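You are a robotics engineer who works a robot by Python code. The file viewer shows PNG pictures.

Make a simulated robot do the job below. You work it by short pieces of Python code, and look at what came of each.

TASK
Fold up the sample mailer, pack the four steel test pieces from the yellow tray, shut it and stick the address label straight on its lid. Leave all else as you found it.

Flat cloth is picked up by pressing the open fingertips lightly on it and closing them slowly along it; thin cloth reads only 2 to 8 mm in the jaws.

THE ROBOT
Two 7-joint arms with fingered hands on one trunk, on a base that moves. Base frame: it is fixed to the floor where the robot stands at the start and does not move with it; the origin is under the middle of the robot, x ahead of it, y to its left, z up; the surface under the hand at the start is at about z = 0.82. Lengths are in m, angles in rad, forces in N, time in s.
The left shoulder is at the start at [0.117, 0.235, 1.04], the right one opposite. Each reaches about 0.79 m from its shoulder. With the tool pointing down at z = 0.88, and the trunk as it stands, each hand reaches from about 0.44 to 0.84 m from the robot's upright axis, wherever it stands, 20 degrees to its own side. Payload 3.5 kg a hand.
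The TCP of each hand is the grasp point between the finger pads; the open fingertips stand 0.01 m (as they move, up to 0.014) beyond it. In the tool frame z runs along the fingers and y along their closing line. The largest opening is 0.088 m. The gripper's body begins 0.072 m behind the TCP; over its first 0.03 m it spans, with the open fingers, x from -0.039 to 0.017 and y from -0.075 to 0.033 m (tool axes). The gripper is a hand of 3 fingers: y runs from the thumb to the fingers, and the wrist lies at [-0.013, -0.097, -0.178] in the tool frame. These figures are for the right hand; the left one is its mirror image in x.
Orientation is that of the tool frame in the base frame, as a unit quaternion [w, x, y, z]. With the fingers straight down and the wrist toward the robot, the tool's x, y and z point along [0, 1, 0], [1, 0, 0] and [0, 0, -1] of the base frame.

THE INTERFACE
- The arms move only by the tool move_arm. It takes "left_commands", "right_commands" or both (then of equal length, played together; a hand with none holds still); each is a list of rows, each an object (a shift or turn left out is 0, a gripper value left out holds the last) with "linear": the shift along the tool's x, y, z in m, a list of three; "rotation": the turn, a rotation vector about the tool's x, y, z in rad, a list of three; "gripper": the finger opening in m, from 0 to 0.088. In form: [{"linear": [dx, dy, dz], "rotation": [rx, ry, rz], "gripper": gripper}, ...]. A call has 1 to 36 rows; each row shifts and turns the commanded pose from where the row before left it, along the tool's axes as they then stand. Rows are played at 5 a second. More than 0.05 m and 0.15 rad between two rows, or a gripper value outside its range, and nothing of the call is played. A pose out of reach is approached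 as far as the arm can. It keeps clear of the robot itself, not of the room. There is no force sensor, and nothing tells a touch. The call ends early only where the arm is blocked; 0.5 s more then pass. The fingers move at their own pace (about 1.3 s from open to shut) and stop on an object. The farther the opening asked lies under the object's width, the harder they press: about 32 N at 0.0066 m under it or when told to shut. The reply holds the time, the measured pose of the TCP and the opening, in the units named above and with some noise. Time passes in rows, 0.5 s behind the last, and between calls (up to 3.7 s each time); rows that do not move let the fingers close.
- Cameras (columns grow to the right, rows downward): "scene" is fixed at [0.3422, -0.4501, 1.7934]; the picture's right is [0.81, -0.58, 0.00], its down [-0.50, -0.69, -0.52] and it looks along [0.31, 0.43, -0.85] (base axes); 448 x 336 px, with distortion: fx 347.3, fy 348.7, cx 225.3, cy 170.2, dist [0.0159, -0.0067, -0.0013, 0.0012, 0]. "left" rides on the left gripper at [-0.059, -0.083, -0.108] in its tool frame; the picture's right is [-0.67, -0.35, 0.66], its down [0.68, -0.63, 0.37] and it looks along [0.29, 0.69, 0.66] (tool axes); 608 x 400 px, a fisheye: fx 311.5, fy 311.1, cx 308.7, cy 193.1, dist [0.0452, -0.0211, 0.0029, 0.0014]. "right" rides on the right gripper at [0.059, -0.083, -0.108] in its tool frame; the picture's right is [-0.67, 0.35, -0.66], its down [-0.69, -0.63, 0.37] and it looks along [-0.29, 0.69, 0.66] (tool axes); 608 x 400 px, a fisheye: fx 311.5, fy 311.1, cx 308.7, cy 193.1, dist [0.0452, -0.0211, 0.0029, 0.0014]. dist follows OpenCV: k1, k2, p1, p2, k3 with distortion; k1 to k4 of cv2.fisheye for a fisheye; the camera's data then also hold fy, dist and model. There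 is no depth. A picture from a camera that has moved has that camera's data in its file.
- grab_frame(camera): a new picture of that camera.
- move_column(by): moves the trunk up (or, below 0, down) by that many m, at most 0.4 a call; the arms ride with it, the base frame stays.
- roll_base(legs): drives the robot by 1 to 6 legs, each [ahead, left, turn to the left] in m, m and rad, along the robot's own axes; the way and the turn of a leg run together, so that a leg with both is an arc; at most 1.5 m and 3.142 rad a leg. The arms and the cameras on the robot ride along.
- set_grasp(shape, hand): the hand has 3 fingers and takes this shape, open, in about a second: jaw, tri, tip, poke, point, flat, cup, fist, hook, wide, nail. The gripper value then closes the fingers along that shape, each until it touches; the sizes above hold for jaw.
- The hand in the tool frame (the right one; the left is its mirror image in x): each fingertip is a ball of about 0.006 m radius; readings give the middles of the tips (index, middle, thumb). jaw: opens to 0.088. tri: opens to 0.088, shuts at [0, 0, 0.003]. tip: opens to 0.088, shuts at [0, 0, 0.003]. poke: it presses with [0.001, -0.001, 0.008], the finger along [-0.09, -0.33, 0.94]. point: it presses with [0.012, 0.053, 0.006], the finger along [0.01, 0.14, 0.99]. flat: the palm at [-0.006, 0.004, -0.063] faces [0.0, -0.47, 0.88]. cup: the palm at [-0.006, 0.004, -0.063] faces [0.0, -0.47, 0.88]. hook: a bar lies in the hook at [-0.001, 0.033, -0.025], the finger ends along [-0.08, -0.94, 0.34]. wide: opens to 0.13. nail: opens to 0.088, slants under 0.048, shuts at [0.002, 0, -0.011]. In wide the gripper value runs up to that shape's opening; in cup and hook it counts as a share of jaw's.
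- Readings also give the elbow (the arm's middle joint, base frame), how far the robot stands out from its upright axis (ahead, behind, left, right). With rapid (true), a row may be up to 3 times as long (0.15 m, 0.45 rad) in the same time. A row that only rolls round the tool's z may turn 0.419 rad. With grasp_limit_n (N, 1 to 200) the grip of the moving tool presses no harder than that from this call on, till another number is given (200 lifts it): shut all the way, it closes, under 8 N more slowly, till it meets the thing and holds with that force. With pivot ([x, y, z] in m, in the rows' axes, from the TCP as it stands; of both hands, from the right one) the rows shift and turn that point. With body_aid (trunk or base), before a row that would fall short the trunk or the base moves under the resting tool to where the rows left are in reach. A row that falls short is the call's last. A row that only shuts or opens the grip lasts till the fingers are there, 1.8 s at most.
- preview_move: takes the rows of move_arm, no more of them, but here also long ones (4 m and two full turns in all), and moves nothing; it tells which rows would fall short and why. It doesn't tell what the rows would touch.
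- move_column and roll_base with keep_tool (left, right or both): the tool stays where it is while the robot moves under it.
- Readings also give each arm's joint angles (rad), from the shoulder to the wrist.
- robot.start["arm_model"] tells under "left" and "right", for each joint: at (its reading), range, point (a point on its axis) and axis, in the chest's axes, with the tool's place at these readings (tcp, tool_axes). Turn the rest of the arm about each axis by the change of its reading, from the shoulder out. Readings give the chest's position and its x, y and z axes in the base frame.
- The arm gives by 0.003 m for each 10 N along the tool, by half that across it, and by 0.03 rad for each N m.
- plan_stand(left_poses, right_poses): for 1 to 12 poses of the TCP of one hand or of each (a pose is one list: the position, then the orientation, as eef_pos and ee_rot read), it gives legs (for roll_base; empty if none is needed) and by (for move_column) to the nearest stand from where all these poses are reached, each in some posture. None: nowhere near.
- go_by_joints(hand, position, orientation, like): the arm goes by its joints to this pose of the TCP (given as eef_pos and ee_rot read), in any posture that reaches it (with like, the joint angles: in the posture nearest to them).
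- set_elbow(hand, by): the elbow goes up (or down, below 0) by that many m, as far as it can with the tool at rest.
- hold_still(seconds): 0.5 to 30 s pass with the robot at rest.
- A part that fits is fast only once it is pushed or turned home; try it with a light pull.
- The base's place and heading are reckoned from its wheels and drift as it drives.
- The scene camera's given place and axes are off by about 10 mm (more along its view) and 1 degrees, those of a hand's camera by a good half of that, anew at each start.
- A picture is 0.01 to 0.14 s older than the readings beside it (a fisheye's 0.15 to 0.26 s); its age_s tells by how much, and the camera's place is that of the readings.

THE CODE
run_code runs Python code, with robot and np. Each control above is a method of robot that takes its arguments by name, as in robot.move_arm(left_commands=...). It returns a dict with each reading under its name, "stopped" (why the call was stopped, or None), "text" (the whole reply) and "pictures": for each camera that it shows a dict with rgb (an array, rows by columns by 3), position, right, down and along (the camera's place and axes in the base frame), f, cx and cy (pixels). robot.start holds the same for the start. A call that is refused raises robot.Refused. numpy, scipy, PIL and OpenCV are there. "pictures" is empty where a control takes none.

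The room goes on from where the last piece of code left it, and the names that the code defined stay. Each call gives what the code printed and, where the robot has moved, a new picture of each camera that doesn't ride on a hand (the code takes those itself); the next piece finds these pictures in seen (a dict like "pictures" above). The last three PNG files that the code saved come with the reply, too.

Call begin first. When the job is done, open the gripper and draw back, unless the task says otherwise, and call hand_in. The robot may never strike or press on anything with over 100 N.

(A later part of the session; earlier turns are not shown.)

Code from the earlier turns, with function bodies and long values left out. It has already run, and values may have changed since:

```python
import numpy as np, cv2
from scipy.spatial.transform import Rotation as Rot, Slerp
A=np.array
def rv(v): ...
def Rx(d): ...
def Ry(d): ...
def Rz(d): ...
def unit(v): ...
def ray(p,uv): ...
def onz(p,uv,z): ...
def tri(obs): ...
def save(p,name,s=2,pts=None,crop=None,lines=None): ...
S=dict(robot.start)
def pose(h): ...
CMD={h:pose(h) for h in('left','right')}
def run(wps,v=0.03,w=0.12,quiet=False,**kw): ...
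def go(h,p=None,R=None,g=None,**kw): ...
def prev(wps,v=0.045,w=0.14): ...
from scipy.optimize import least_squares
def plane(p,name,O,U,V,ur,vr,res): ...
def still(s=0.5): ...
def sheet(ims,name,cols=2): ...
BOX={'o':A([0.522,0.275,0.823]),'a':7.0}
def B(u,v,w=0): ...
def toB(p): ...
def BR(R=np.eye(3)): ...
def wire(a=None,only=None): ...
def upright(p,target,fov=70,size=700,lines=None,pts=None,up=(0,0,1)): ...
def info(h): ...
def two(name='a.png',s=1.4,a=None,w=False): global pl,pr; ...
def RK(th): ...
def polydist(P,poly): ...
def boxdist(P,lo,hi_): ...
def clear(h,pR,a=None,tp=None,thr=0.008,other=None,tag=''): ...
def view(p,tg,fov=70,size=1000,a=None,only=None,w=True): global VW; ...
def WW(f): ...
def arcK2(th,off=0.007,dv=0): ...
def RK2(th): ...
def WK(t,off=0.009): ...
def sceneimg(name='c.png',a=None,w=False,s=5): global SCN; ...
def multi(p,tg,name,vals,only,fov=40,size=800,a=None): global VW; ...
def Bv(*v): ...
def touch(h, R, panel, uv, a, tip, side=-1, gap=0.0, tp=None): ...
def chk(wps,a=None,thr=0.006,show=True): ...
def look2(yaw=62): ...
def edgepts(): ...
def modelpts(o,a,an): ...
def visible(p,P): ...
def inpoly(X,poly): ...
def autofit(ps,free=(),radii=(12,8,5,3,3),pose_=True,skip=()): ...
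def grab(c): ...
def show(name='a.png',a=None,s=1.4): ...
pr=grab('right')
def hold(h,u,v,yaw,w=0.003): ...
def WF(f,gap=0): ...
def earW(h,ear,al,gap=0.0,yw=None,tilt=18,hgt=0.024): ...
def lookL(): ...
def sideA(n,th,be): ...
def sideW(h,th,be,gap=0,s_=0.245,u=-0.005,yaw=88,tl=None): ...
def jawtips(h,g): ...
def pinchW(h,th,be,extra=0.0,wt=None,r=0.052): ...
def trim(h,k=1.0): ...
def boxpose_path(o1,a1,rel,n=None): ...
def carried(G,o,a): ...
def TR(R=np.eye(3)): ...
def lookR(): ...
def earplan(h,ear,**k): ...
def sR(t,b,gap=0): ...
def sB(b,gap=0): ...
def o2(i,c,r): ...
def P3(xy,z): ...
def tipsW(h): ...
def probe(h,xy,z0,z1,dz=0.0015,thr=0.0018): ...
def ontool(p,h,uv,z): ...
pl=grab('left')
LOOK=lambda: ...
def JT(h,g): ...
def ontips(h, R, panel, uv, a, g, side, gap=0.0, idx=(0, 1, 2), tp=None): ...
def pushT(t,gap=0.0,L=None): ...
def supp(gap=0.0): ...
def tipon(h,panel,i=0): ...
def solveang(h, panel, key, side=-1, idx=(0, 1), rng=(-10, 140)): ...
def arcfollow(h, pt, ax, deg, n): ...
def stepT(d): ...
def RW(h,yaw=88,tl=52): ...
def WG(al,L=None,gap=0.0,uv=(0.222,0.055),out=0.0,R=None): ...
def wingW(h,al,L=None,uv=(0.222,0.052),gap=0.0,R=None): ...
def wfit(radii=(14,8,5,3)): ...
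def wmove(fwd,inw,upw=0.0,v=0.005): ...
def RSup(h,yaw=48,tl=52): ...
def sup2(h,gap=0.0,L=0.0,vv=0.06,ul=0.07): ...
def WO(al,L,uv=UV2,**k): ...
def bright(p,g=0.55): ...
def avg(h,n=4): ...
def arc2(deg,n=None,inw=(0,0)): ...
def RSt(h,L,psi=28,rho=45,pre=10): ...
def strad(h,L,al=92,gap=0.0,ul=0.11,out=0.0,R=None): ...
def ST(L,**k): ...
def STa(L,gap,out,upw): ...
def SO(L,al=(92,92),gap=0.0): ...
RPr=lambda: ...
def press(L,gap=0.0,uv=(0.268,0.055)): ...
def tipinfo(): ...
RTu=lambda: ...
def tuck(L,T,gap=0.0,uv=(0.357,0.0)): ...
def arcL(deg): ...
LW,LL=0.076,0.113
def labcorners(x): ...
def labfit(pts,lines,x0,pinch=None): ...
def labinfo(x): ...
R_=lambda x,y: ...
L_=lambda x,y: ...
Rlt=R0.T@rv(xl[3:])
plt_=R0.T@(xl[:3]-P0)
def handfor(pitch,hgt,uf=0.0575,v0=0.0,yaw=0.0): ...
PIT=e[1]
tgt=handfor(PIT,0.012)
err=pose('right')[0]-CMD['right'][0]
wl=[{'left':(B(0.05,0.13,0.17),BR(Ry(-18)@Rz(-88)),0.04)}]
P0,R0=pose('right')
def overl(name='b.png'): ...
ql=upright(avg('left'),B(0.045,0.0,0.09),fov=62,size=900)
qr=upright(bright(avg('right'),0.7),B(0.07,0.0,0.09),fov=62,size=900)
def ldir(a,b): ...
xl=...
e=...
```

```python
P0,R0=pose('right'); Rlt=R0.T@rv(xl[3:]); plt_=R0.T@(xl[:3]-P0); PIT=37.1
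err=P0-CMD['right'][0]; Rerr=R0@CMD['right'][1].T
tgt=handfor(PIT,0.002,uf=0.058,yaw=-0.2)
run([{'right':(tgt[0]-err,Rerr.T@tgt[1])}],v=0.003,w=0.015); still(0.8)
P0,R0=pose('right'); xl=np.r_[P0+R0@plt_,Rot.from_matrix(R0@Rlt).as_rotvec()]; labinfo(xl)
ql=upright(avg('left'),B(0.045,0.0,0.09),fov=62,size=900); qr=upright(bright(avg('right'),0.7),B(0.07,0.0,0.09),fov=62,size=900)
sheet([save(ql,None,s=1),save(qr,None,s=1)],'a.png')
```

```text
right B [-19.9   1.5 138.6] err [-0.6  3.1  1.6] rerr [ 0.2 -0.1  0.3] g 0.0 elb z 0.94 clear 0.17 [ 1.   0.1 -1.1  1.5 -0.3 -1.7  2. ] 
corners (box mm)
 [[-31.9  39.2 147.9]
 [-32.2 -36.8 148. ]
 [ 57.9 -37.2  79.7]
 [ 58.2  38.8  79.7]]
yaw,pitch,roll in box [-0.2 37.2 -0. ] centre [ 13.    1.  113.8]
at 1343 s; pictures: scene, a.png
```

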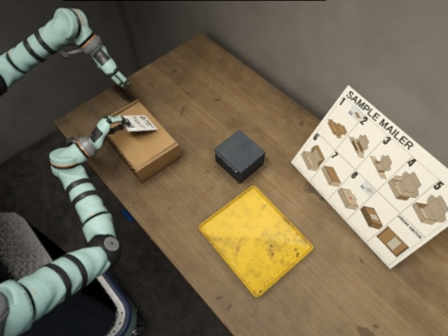

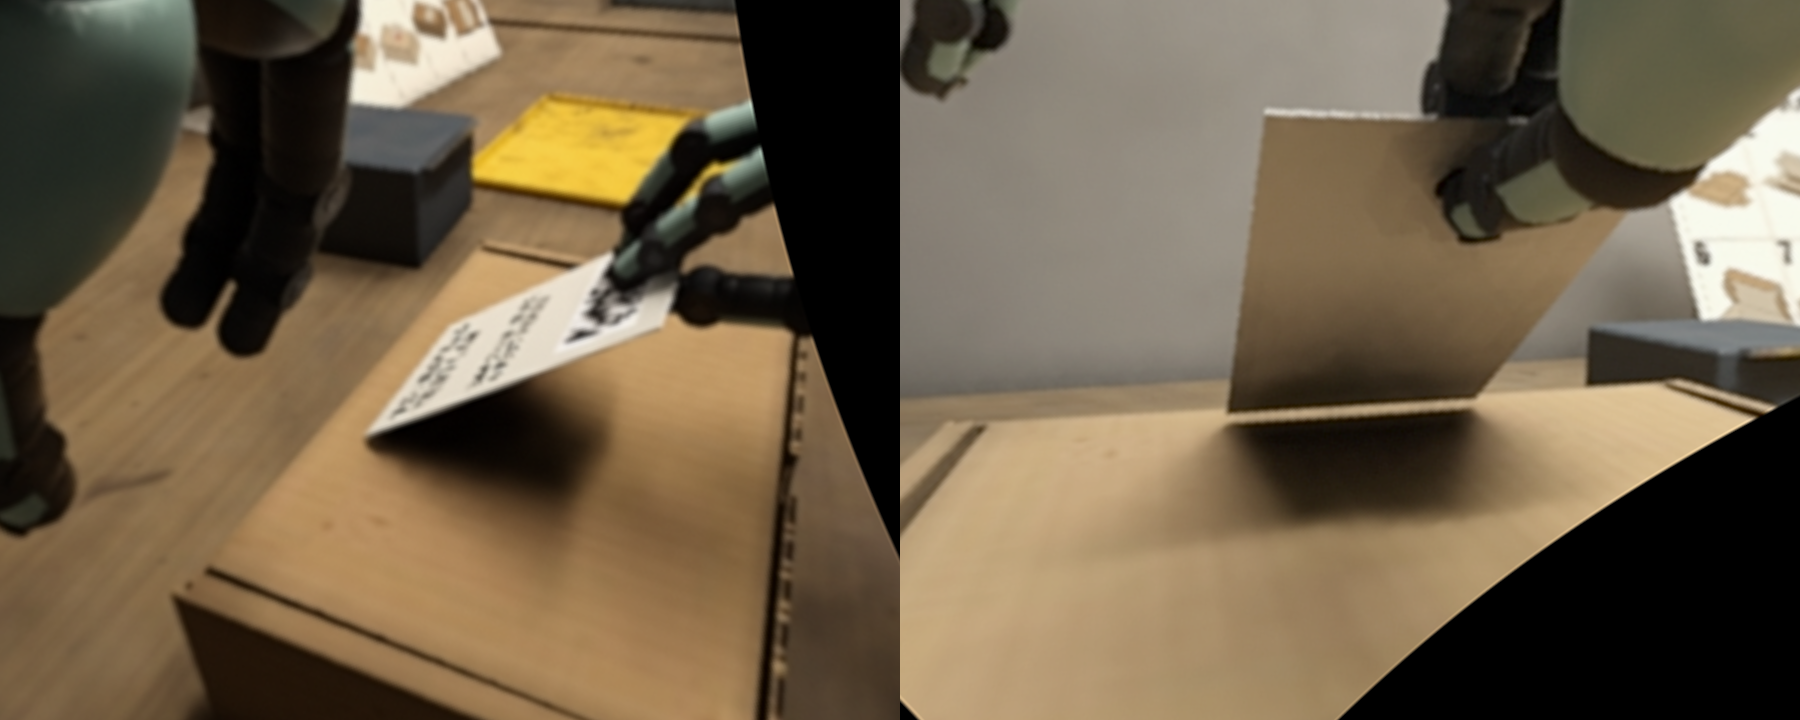

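```python
dd=ldir((ql,(365,439),(448,323)),(qr,(328,412),(577,396))); print('far edge',dd,'lid',ldir((ql,(210,566),(478,252)),(qr,(92,425),(765,381))))
if abs(dd[0])<1.5:
    go('right',CMD['right'][0]-A([0,0,0.0045]),None,v=0.002)
    FE=B(0.058,0.001,0.0752)
    def swing(deg):
        t=pose('right')[0]; c,R=CMD['right']; n=max(2,int(abs(deg)/2))
        return [{'right':(c+FE+rv(Bv(0,-1,0)*np.radians(deg*k/n))@(t-FE)-t,R)} for k in range(1,n+1)]
    run(swing(12),v=0.004); still(0.6); print(S['right_gripper_width'])
    ql=upright(avg('left'),B(0.045,0.0,0.09),fov=62,size=900); qr=upright(bright(avg('right'),0.7),B(0.07,0.0,0.09),fov=62,size=900)
    sheet([save(ql,None,s=1),save(qr,None,s=1)],'a.png')
```

```text
far edge [2.  0.1] lid [-0.5 -0.6]
at 1343 s; pictures: none, as the robot has not moved
```

```python
from scipy.ndimage import map_coordinates, gaussian_filter
def fitedge(q,a,b,R=7,m=0.08):
    a,b=A(a,float),A(b,float); t=unit(b-a); n=A([-t[1],t[0]]); im=gaussian_filter(q['rgb'].astype(float),(1.2,1.2,0))
    ts=np.linspace(m,1-m,50); s=np.arange(-R,R+.01,0.25); X=a+ts[:,None,None]*(b-a)+s[None,:,None]*n
    pr_=np.stack([map_coordinates(im[...,c],[X[...,1],X[...,0]],order=1) for c in range(3)],-1); g=np.linalg.norm(pr_[:,8:]-pr_[:,:-8],axis=-1); o=s[4:-4][g.argmax(1)]
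    r=least_squares(lambda x:x[0]+x[1]*ts-o,[0,0],loss='cauchy',f_scale=0.5); x=r.x
    print('   off',np.round([x[0],x[0]+x[1]],1),'mad %.2f'%np.median(np.abs(r.fun)))
    return (q,tuple(a+x[0]*n),tuple(b+(x[0]+x[1])*n))
def dirb(a,b):
    n=[np.cross(ray(q,u0),ray(q,u1)) for q,u0,u1 in(a,b)]; return Rz(-BOX['a'])@unit(np.cross(*n))
e1=(fitedge(ql,(365,439),(448,323)),fitedge(qr,(328,412),(577,396),R=5)); print('far',ldir(*e1))
e2=(fitedge(ql,(210,566),(400,343)),fitedge(qr,(92,427),(765,380),R=5)); print('lid back',ldir(*e2))
e3=(fitedge(ql,(365,439),(662,328)),fitedge(qr,(328,412),(366,110))); d=dirb(*e3); d*=np.sign(d[0]); print('label left edge heading %.1f pitch %.1f'%(np.degrees(np.arctan2(d[1],d[0])),-np.degrees(np.arcsin(d[2]))))
e4=(fitedge(ql,(448,323),(612,252)),fitedge(qr,(577,396),(722,213))); d=dirb(*e4); d*=np.sign(d[0]); print('label right edge heading %.1f pitch %.1f'%(np.degrees(np.arctan2(d[1],d[0])),-np.degrees(np.arcsin(d[2]))))
for nm,q,a,b in(('lid left L',ql,(212,570),(575,715)),('lid front L',ql,(790,330),(758,700))):
    _,a,b=fitedge(q,a,b); d=toB(onz(q,b,0.8225+0.0755))-toB(onz(q,a,0.8225+0.0755)); print(nm,np.degrees(np.arctan2(d[1],d[0])))
```

```text
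off [-3.2  2.1] mad 0.12
   off [0.6 1.6] mad 0.20
far [ 0.2 -0.1]
   off [-5.6 -4.1] mad 0.23
   off [3.5 1.3] mad 1.30
lid back [-0.7 -1.1]
   off [-0.6 -3. ] mad 0.27
   off [-1.5 -1. ] mad 0.24
label left edge heading -0.1 pitch 37.6
   off [ 2.5 -1. ] mad 0.39
   off [0.1 3.3] mad 0.16
label right edge heading 0.0 pitch 36.9
   off [-3.4  5.7] mad 1.30
lid left L 178.00451243584578
   off [-2.9  0.9] mad 0.23
lid front L 89.94454112832221
at 1343 s; pictures: none, as the robot has not moved
```

```python
go('right',CMD['right'][0]-A([0,0,0.0045]),None,v=0.002)
FE=B(0.058,0.001,0.0752)
def swing(deg):
    t=pose('right')[0]; c,R=CMD['right']; n=max(2,int(abs(deg)/2))
    return [{'right':(c+FE+rv(Bv(0,-1,0)*np.radians(deg*k/n))@(t-FE)-t,R)} for k in range(1,n+1)]
run(swing(12),v=0.004); still(0.6); print(S['right_gripper_width'])
def views():
    global ql,qr
    ql=upright(avg('left',2),B(0.03,0.0,0.09),fov=66,size=900); qr=upright(bright(avg('right',2),0.7),B(0.05,0.0,0.085),fov=66,size=900)
    sheet([save(ql,None,s=1),save(qr,None,s=1)],'a.png')
views()
```

```text
right B [-18.8   0.4 133.9] err [0.5 2.  1.4] rerr [ 0.2 -0.1  0.3] g 0.0 elb z 0.94 clear 0.17 [ 1.   0.1 -1.1  1.5 -0.3 -1.7  2. ] 
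right B [-29.2   0.9 117.2] err [0.7 2.5 1.9] rerr [ 0.2 -0.1  0.3] g 0.0 elb z 0.93 clear 0.17 [ 1.   0.1 -1.1  1.5 -0.4 -1.7  2. ] 
0.0
at 1346 s; pictures: scene, a.png
```

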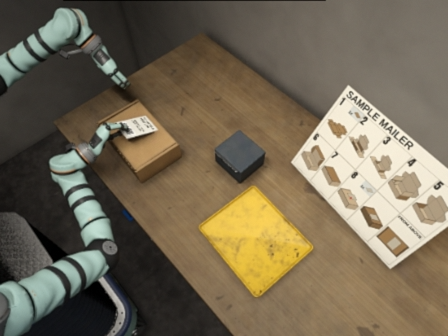

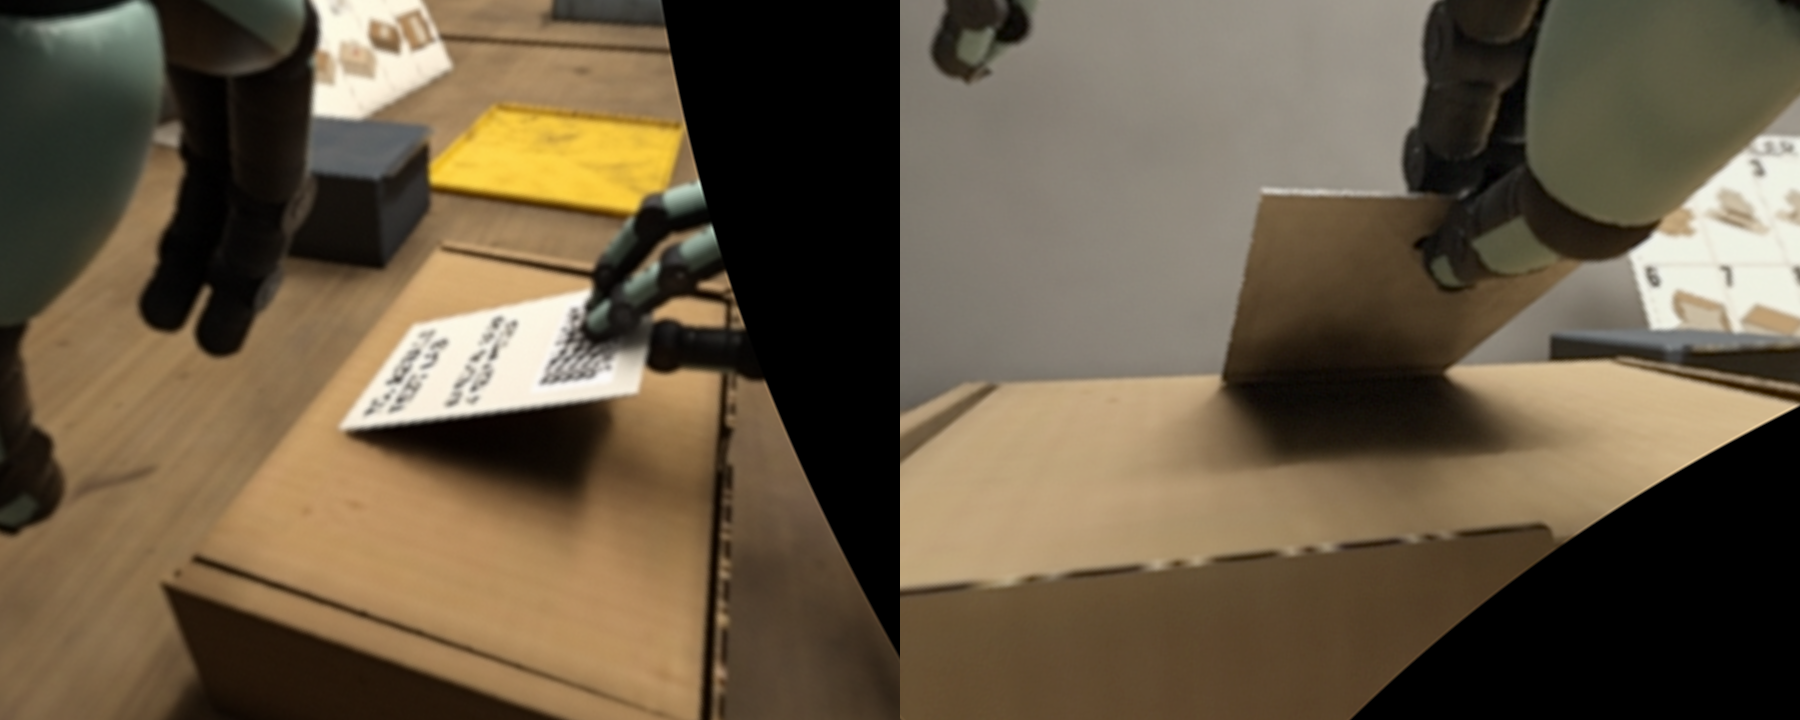

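```python
run(swing(10),v=0.004); still(0.6); print(S['right_gripper_width'],toB(tipsW('right')))
clear('right',pose('right'),None,None,thr=0.015)
views()
```

```text
right B [-35.6  -0.  102.9] err [0.3 1.5 3.4] rerr [ 0.1 -0.1  0.1] g 0.0 elb z 0.92 clear 0.17 [ 1.   0.1 -1.1  1.5 -0.4 -1.8  2.1] 
0.0 [[-0.0317  0.0055  0.1035]
 [-0.0301 -0.009   0.1042]
 [-0.036   0.0006  0.097 ]]
 {'thbtip-L': 14}
at 1348 s; pictures: scene, a.png
```

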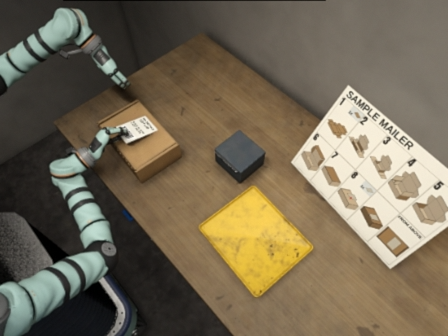

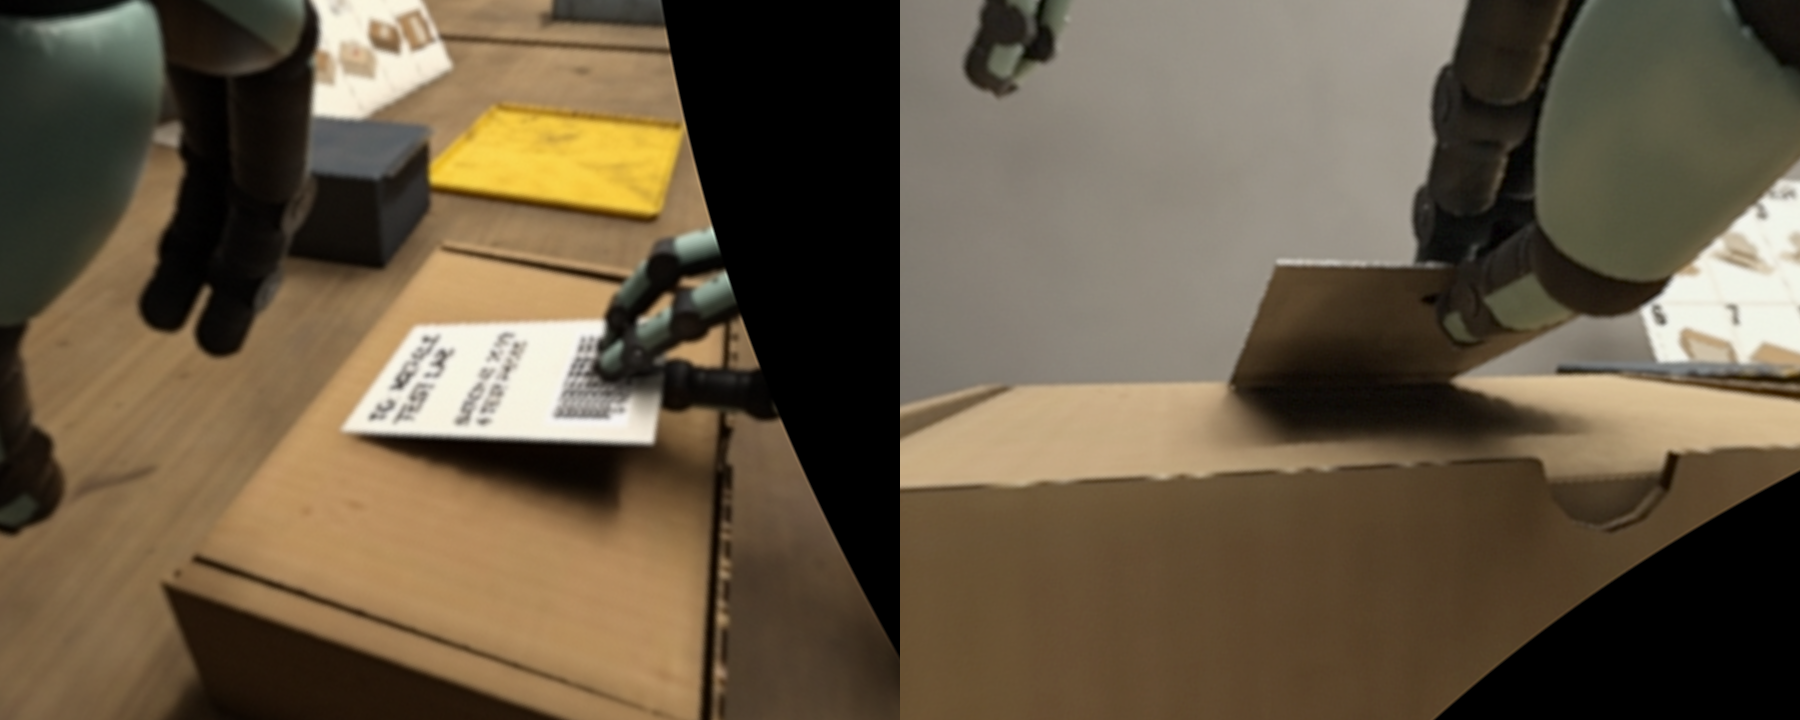

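```python
import inspect
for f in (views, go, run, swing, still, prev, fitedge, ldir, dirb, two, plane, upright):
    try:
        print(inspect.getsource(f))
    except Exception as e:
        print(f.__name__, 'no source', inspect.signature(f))
views()
info('left'); info('right')
```

```text
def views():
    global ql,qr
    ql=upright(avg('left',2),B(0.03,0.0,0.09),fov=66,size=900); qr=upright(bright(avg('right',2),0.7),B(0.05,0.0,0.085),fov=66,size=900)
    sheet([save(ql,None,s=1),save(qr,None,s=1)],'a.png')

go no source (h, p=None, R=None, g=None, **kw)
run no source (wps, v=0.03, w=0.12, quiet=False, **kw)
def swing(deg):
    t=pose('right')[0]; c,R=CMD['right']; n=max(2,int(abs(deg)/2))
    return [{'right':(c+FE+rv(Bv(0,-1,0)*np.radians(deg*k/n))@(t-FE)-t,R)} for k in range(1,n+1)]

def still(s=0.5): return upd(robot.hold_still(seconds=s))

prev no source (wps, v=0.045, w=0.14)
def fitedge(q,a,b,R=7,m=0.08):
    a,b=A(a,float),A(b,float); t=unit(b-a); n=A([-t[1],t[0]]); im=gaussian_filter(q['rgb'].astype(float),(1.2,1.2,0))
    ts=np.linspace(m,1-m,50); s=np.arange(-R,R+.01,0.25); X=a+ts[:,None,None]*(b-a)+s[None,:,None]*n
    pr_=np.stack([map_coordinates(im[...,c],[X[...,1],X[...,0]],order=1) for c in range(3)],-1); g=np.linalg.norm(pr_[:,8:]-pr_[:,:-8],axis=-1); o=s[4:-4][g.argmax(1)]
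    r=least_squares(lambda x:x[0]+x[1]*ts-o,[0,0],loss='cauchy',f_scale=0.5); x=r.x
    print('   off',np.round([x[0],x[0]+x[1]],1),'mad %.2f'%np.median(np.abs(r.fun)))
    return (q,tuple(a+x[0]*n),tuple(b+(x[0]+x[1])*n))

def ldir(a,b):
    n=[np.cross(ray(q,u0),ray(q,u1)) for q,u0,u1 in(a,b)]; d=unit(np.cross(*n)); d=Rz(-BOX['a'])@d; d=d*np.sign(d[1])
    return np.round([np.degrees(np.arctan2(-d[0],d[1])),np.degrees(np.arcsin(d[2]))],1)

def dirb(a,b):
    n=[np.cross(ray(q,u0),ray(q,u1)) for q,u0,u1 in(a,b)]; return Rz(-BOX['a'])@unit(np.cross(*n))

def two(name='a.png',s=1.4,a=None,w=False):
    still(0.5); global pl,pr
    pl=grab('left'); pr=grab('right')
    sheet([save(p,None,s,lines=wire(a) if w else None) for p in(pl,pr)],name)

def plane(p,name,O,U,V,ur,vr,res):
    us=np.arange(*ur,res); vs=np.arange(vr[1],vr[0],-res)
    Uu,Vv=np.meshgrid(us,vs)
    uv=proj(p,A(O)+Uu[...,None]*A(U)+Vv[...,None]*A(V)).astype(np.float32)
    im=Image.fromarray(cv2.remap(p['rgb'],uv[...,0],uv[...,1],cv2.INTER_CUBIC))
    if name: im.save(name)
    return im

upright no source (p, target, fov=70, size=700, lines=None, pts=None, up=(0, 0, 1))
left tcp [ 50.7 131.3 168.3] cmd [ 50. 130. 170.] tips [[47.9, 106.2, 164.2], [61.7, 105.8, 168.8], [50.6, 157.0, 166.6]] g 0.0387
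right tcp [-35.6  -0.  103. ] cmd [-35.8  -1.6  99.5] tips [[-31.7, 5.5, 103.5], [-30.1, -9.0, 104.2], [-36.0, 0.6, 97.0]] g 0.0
at 1348 s; pictures: a.png
```

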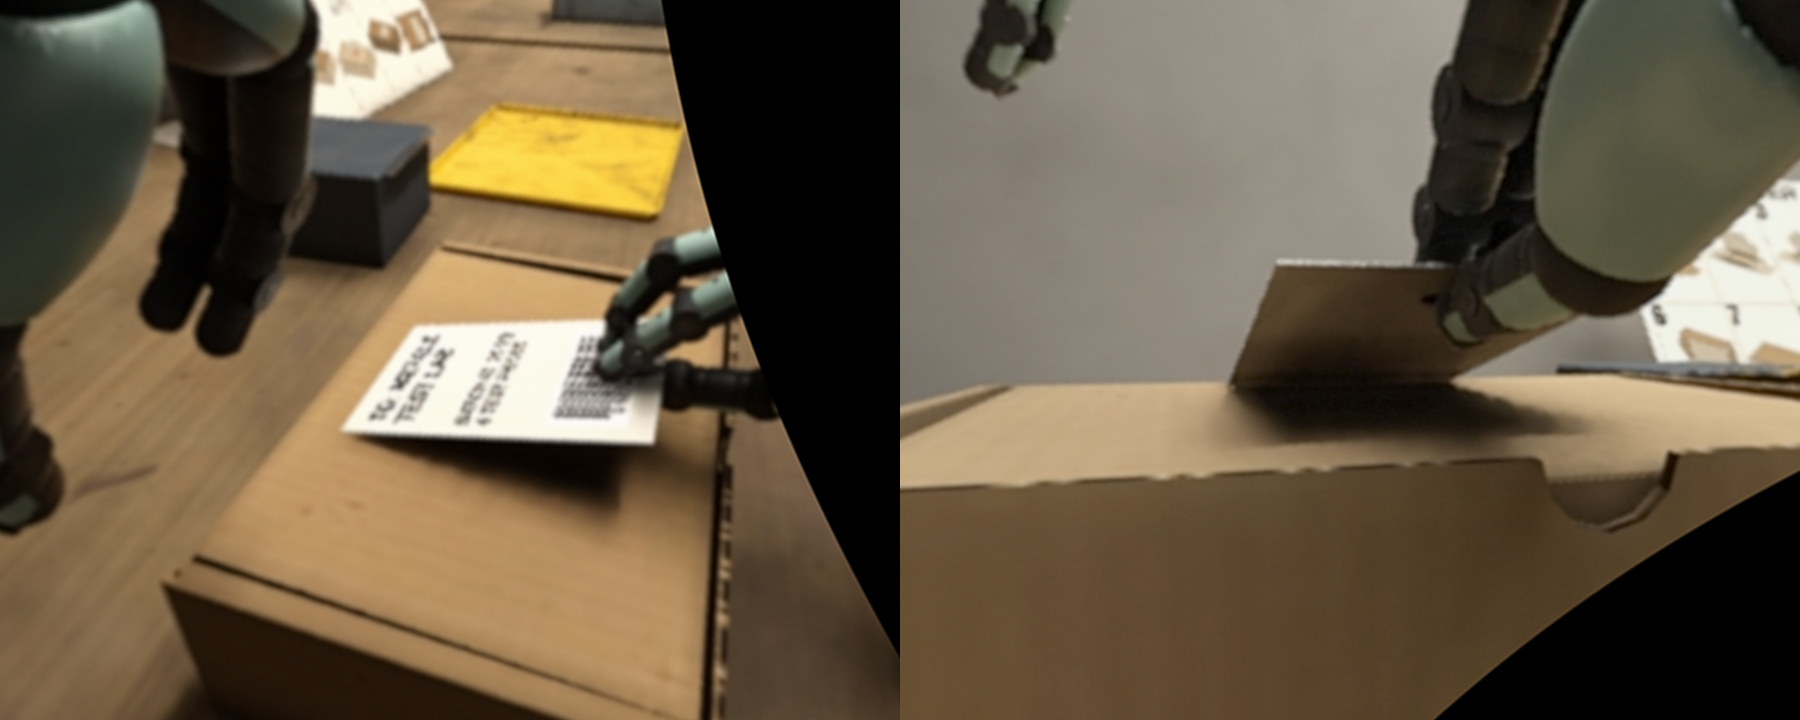

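```python
fl=fitedge(ql,(343,432),(414,326)); fr=fitedge(qr,(330,385),(550,381),R=4)
sl=fitedge(ql,(343,432),(655,444)); sr=fitedge(qr,(330,385),(378,262))
rl=fitedge(ql,(414,326),(600,321)); 
print('far edge',ldir(fl,fr))
d=dirb(sl,sr); d*=np.sign(d[0]); print('left side',d, np.degrees(np.arctan2(d[1],d[0])), np.degrees(np.arcsin(d[2])))
d=dirb(sl,rl); d*=np.sign(d[0]); print('vanish',d, np.degrees(np.arctan2(d[1],d[0])), np.degrees(np.arcsin(d[2])))
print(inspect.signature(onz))
Z=B(0,0,0.0755)[2]
def lineon(e,z=Z):
    q,a,b=e; P=[toB(q['position']+ray(q,u)*((z-q['position'][2])/ray(q,u)[2])) for u in(a,b)]; d=P[1]-P[0]
    print('  ',np.round(A(P)*1000,1).tolist(),'ang',np.round((np.degrees(np.arctan2(d[1],d[0]))+45)%90-45,2)); return P
lineon(fl)
print('back'); lineon(fitedge(ql,(200,550),(440,256)))
print('front'); lineon(fitedge(ql,(702,715),(716,430),R=4))
print('left'); lineon(fitedge(ql,(196,560),(660,718),R=4))
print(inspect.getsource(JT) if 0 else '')
Rl=CMD['left'][1]
for roll in(0,):
    print(prev([{'left':(B(0.048,0.0,0.125),Rl)},{'left':(B(0.048,0.0,0.086),Rl)}])['text'][:600])
```

```text
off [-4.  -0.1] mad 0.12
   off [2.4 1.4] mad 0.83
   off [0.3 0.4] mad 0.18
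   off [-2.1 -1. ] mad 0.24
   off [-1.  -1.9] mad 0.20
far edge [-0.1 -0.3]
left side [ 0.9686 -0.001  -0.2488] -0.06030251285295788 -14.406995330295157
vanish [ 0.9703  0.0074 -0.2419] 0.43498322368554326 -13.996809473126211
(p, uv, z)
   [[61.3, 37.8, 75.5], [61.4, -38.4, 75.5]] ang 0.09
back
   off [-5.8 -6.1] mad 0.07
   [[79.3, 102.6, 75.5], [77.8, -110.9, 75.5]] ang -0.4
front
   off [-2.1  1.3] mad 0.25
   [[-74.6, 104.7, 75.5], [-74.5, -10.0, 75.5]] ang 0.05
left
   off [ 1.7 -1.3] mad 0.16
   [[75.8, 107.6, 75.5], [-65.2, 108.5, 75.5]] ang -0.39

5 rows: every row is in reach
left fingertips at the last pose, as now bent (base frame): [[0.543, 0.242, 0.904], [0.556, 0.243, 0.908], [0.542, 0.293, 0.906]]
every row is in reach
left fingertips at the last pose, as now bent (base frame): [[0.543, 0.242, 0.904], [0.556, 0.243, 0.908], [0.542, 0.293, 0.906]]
at 1348 s; pictures: scene
```

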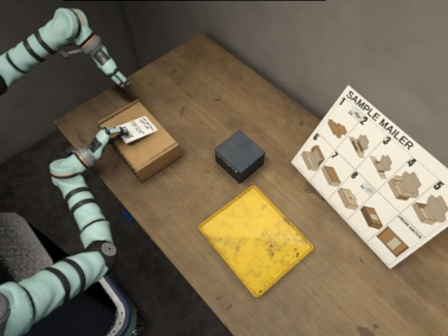

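```python
FE=B(0.060,0.0,0.0752)
run(swing(3),v=0.004)
Rl2=BR(Rx(0)@Ry(-18)@Rz(-88))
def tipsat(h,p,R,g):
    return np.round(A([toB(p+R@t) for t in JT(h,g)])*1000,1)
for rx in(-3,0,3):
    print(rx,tipsat('left',B(0.048,0,0.1),BR(Rx(rx)@Ry(-18)@Rz(-88)),0.04).tolist())
run([{'left':(B(0.046,0.0,0.14),Rl2)}],v=0.04)
run([{'left':(B(0.046,0.0,0.105),Rl2)}],v=0.02)
still(0.5); views(); info('left'); info('right')
```

```text
right B [-36.6   1.   95.7] err [0.6 2.6 1.2] rerr [ 0.1 -0.2  0.2] g 0.0 elb z 0.92 clear 0.17 [ 1.   0.  -1.2  1.5 -0.4 -1.8  2.1] 
-3 [[45.0, -26.3, 97.3], [58.3, -25.6, 101.5], [47.9, 26.8, 95.9]]
0 [[45.0, -26.2, 95.9], [58.3, -25.7, 100.2], [47.9, 27.0, 97.3]]
3 [[45.0, -25.9, 94.5], [58.3, -25.6, 98.9], [47.9, 27.1, 98.7]]
left B [ 46.1   0.8 138.2] err [ 0.1  0.8 -1.8] rerr [ 0.1 -0.2 -0.1] g 0.0387 elb z 1.05 clear 0.24 [ 1.3  0.6 -0.6  1.2  1.9 -1.6 -0.6] 
left B [ 45.7   2.1 102.6] err [-0.3  2.1 -2.4] rerr [-0.1 -0.1 -0.2] g 0.0387 elb z 1.03 clear 0.22 [ 1.2  0.6 -0.6  1.2  1.8 -1.5 -0.7] 
left tcp [ 46.    2.3 103.1] cmd [ 46.   0. 105.] tips [[43.2, -22.8, 99.0], [57.0, -23.3, 103.5], [46.0, 28.0, 101.4]] g 0.0387
right tcp [-36.4   0.9  95.9] cmd [-37.2  -1.6  94.5] tips [[-32.6, 6.5, 96.4], [-31.0, -8.0, 97.2], [-36.9, 1.6, 89.9]] g 0.0
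at 1351 s; pictures: scene, a.png
```

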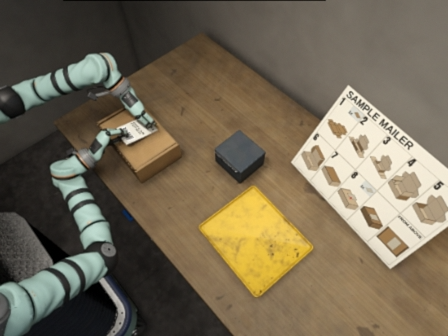

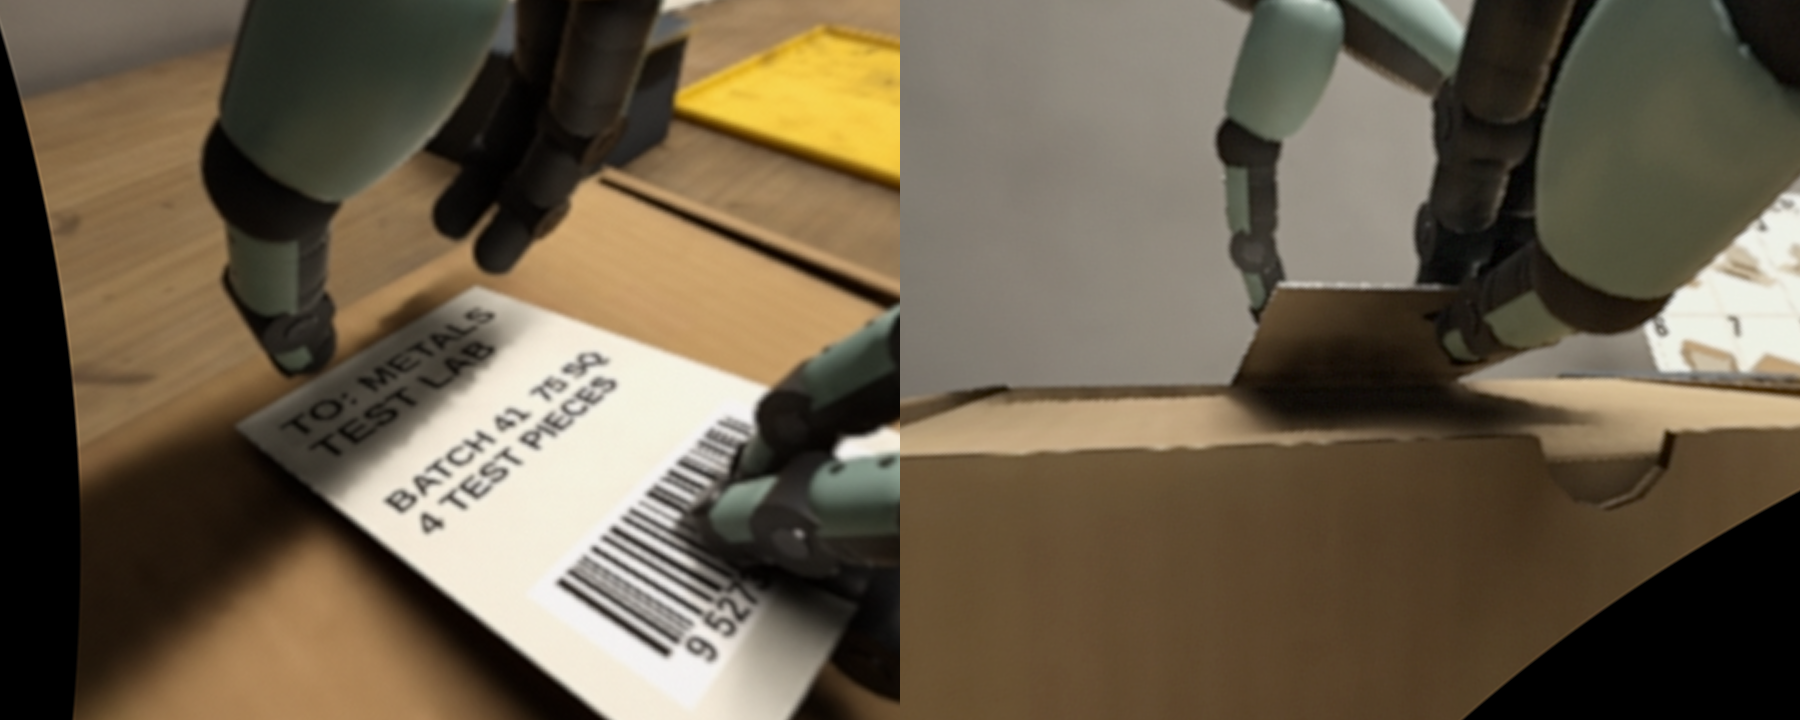

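```python
Rl2=BR(Rx(-2.2)@Ry(-18)@Rz(-88))
run([{'left':(B(0.050,-0.002,0.095),Rl2)}],v=0.01)
still(0.5); info('left')
run([{'left':(B(0.050,-0.002,0.090),Rl2)}],v=0.004)
still(0.5); views(); info('left'); info('right')
```

```text
left B [50.1 -0.5 93.6] err [ 0.1  1.5 -1.4] rerr [-0.1 -0.1 -0.1] g 0.0387 elb z 1.03 clear 0.22 [ 1.2  0.6 -0.6  1.2  1.8 -1.5 -0.7] 
left tcp [50.1 -0.5 93.7] cmd [50. -2. 95.] tips [[47.4, -25.8, 90.6], [61.2, -26.0, 95.1], [50.1, 25.1, 91.1]] g 0.0387
left B [50.7 -1.6 89.5] err [ 0.7  0.4 -0.5] rerr [-0.1 -0.1 -0.1] g 0.0387 elb z 1.03 clear 0.22 [ 1.2  0.6 -0.6  1.2  1.8 -1.5 -0.7] 
left tcp [50.6 -1.5 89.6] cmd [50. -2. 90.] tips [[47.8, -26.8, 86.5], [61.6, -27.1, 91.0], [50.5, 24.1, 87.0]] g 0.0387
right tcp [-36.4   1.   95.9] cmd [-37.2  -1.6  94.5] tips [[-32.6, 6.6, 96.4], [-30.9, -7.9, 97.2], [-36.8, 1.7, 89.9]] g 0.0
at 1355 s; pictures: scene, a.png
```

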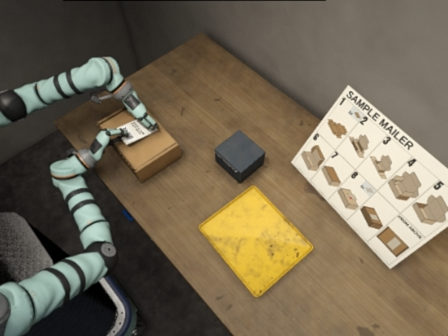

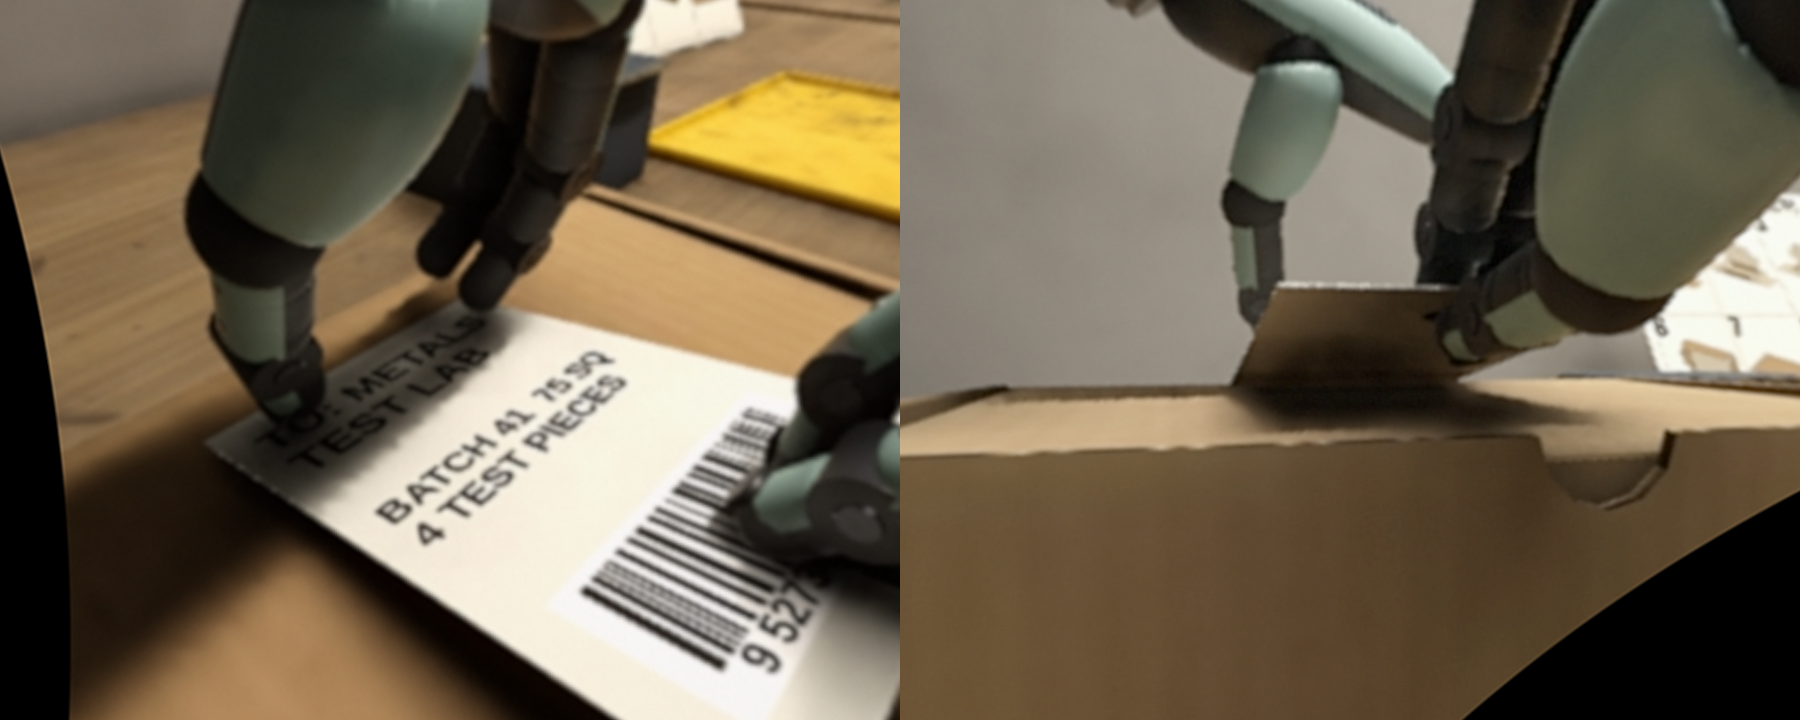

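```python
for w in (0.0875,0.0855,0.084):
    run([{'left':(B(0.0495,-0.001,w),Rl2)}],v=0.004,quiet=True)
    still(0.5); info('left')
views(); info('right')
```

```text
left tcp [49.6 -0.2 89. ] cmd [49.5 -1.  87.5] tips [[46.9, -26.9, 85.7], [60.6, -25.7, 90.3], [50.7, 26.2, 86.0]] g 0.0396
left tcp [48.6 -0.5 89.1] cmd [49.5 -1.  85.5] tips [[45.9, -27.3, 85.9], [59.6, -26.0, 90.5], [49.1, 25.5, 84.9]] g 0.039
left tcp [48.7 -0.6 88.7] cmd [49.5 -1.  84. ] tips [[46.0, -27.4, 85.4], [59.6, -26.2, 90.1], [49.3, 26.6, 86.3]] g 0.0407
right tcp [-36.7   0.6  95.9] cmd [-37.2  -1.6  94.5] tips [[-32.9, 6.2, 96.4], [-31.3, -8.3, 97.1], [-37.2, 1.3, 89.9]] g 0.0
at 1358 s; pictures: scene, a.png
```

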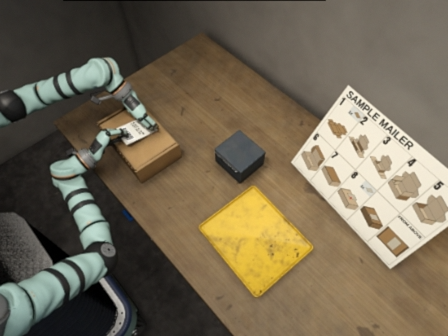

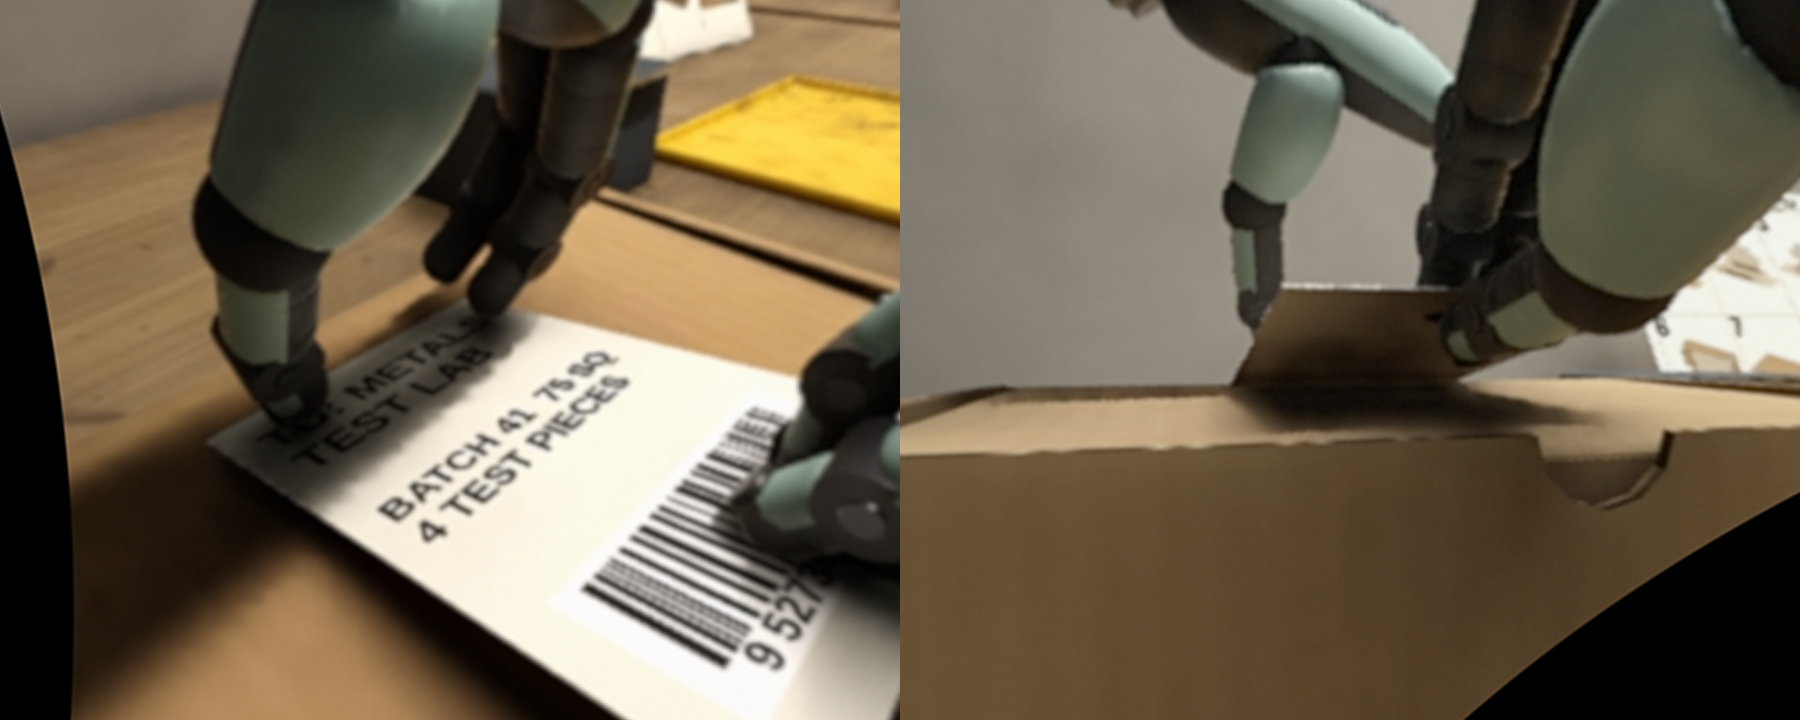

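```python
run([{'left':(B(0.0495,-0.001,0.085),Rl2)}],v=0.004,quiet=True)
c,R=CMD['right']
run([{'right':(c+Bv(0.001,0,0.002),R,0.007)},{'right':(c+Bv(0.002,0,0.004),R,0.014)}],v=0.003)
still(0.6); info('right'); info('left')
views()
```

```text
right B [-36.   -0.3  99.2] err [-0.8  1.3  0.7] rerr [ 0.2 -0.1  0.3] g 0.0 elb z 0.92 clear 0.17 [ 1.   0.  -1.1  1.5 -0.4 -1.8  2.1] 
right tcp [-35.7  -0.3  99.2] cmd [-35.2  -1.6  98.5] tips [[-26.4, 4.5, 109.1], [-26.2, -9.6, 108.5], [-42.8, 0.6, 82.7]] g 0.0196
left tcp [49.  -0.4 88.6] cmd [49.5 -1.  85. ] tips [[46.5, -26.6, 84.6], [60.0, -26.0, 89.9], [48.0, 26.2, 85.3]] g 0.0399
at 1360 s; pictures: scene, a.png
```

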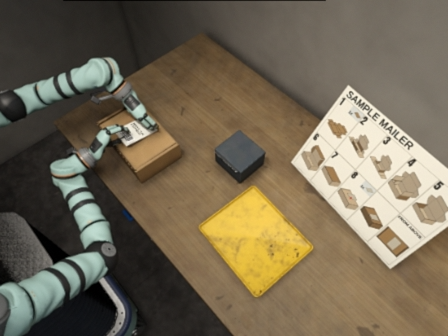

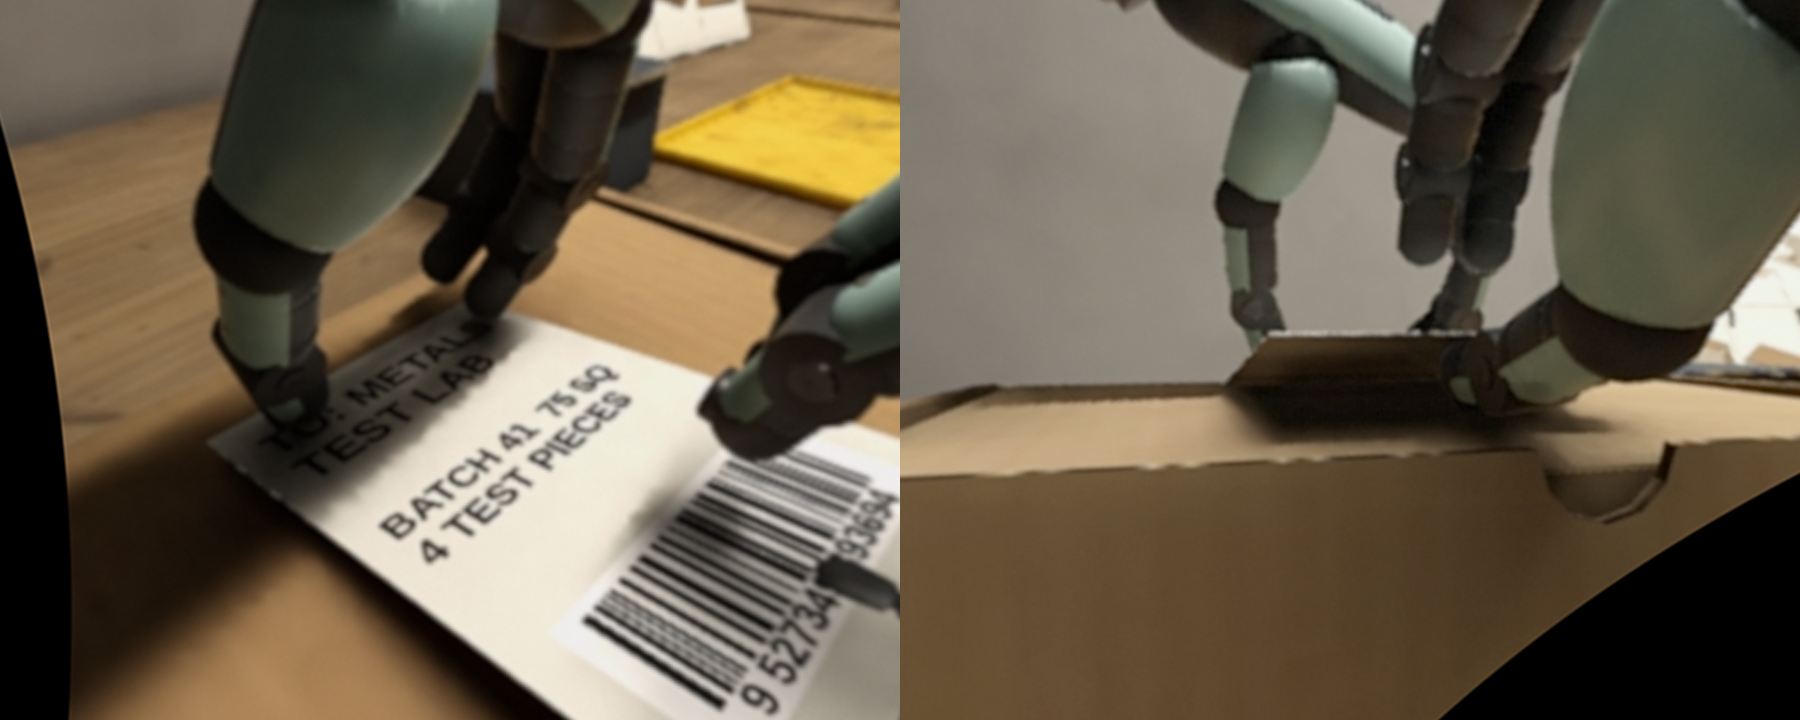

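```python
c,R=CMD['right']
run([{'right':(c+Bv(-0.008,0,0.001),R)},{'right':(c+Bv(-0.022,0,0.001),R)}],v=0.006)
still(0.6); info('right'); info('left')
views()
```

```text
right B [-56.6   0.3 102.3] err [0.6 1.9 2.8] rerr [ 0.1 -0.2  0.2] g 0.0147 elb z 0.91 clear 0.17 [ 0.9  0.  -1.2  1.5 -0.4 -1.8  2. ] 
right tcp [-56.7   0.4 102.4] cmd [-57.2  -1.6  99.5] tips [[-47.4, 5.2, 112.3], [-47.2, -8.9, 111.7], [-61.2, 0.6, 89.4]] g 0.015
left tcp [48.  -1.9 87.1] cmd [49.5 -1.  85. ] tips [[45.5, -28.1, 83.2], [59.0, -27.4, 88.4], [46.5, 24.9, 82.3]] g 0.0399
at 1362 s; pictures: scene, a.png
```

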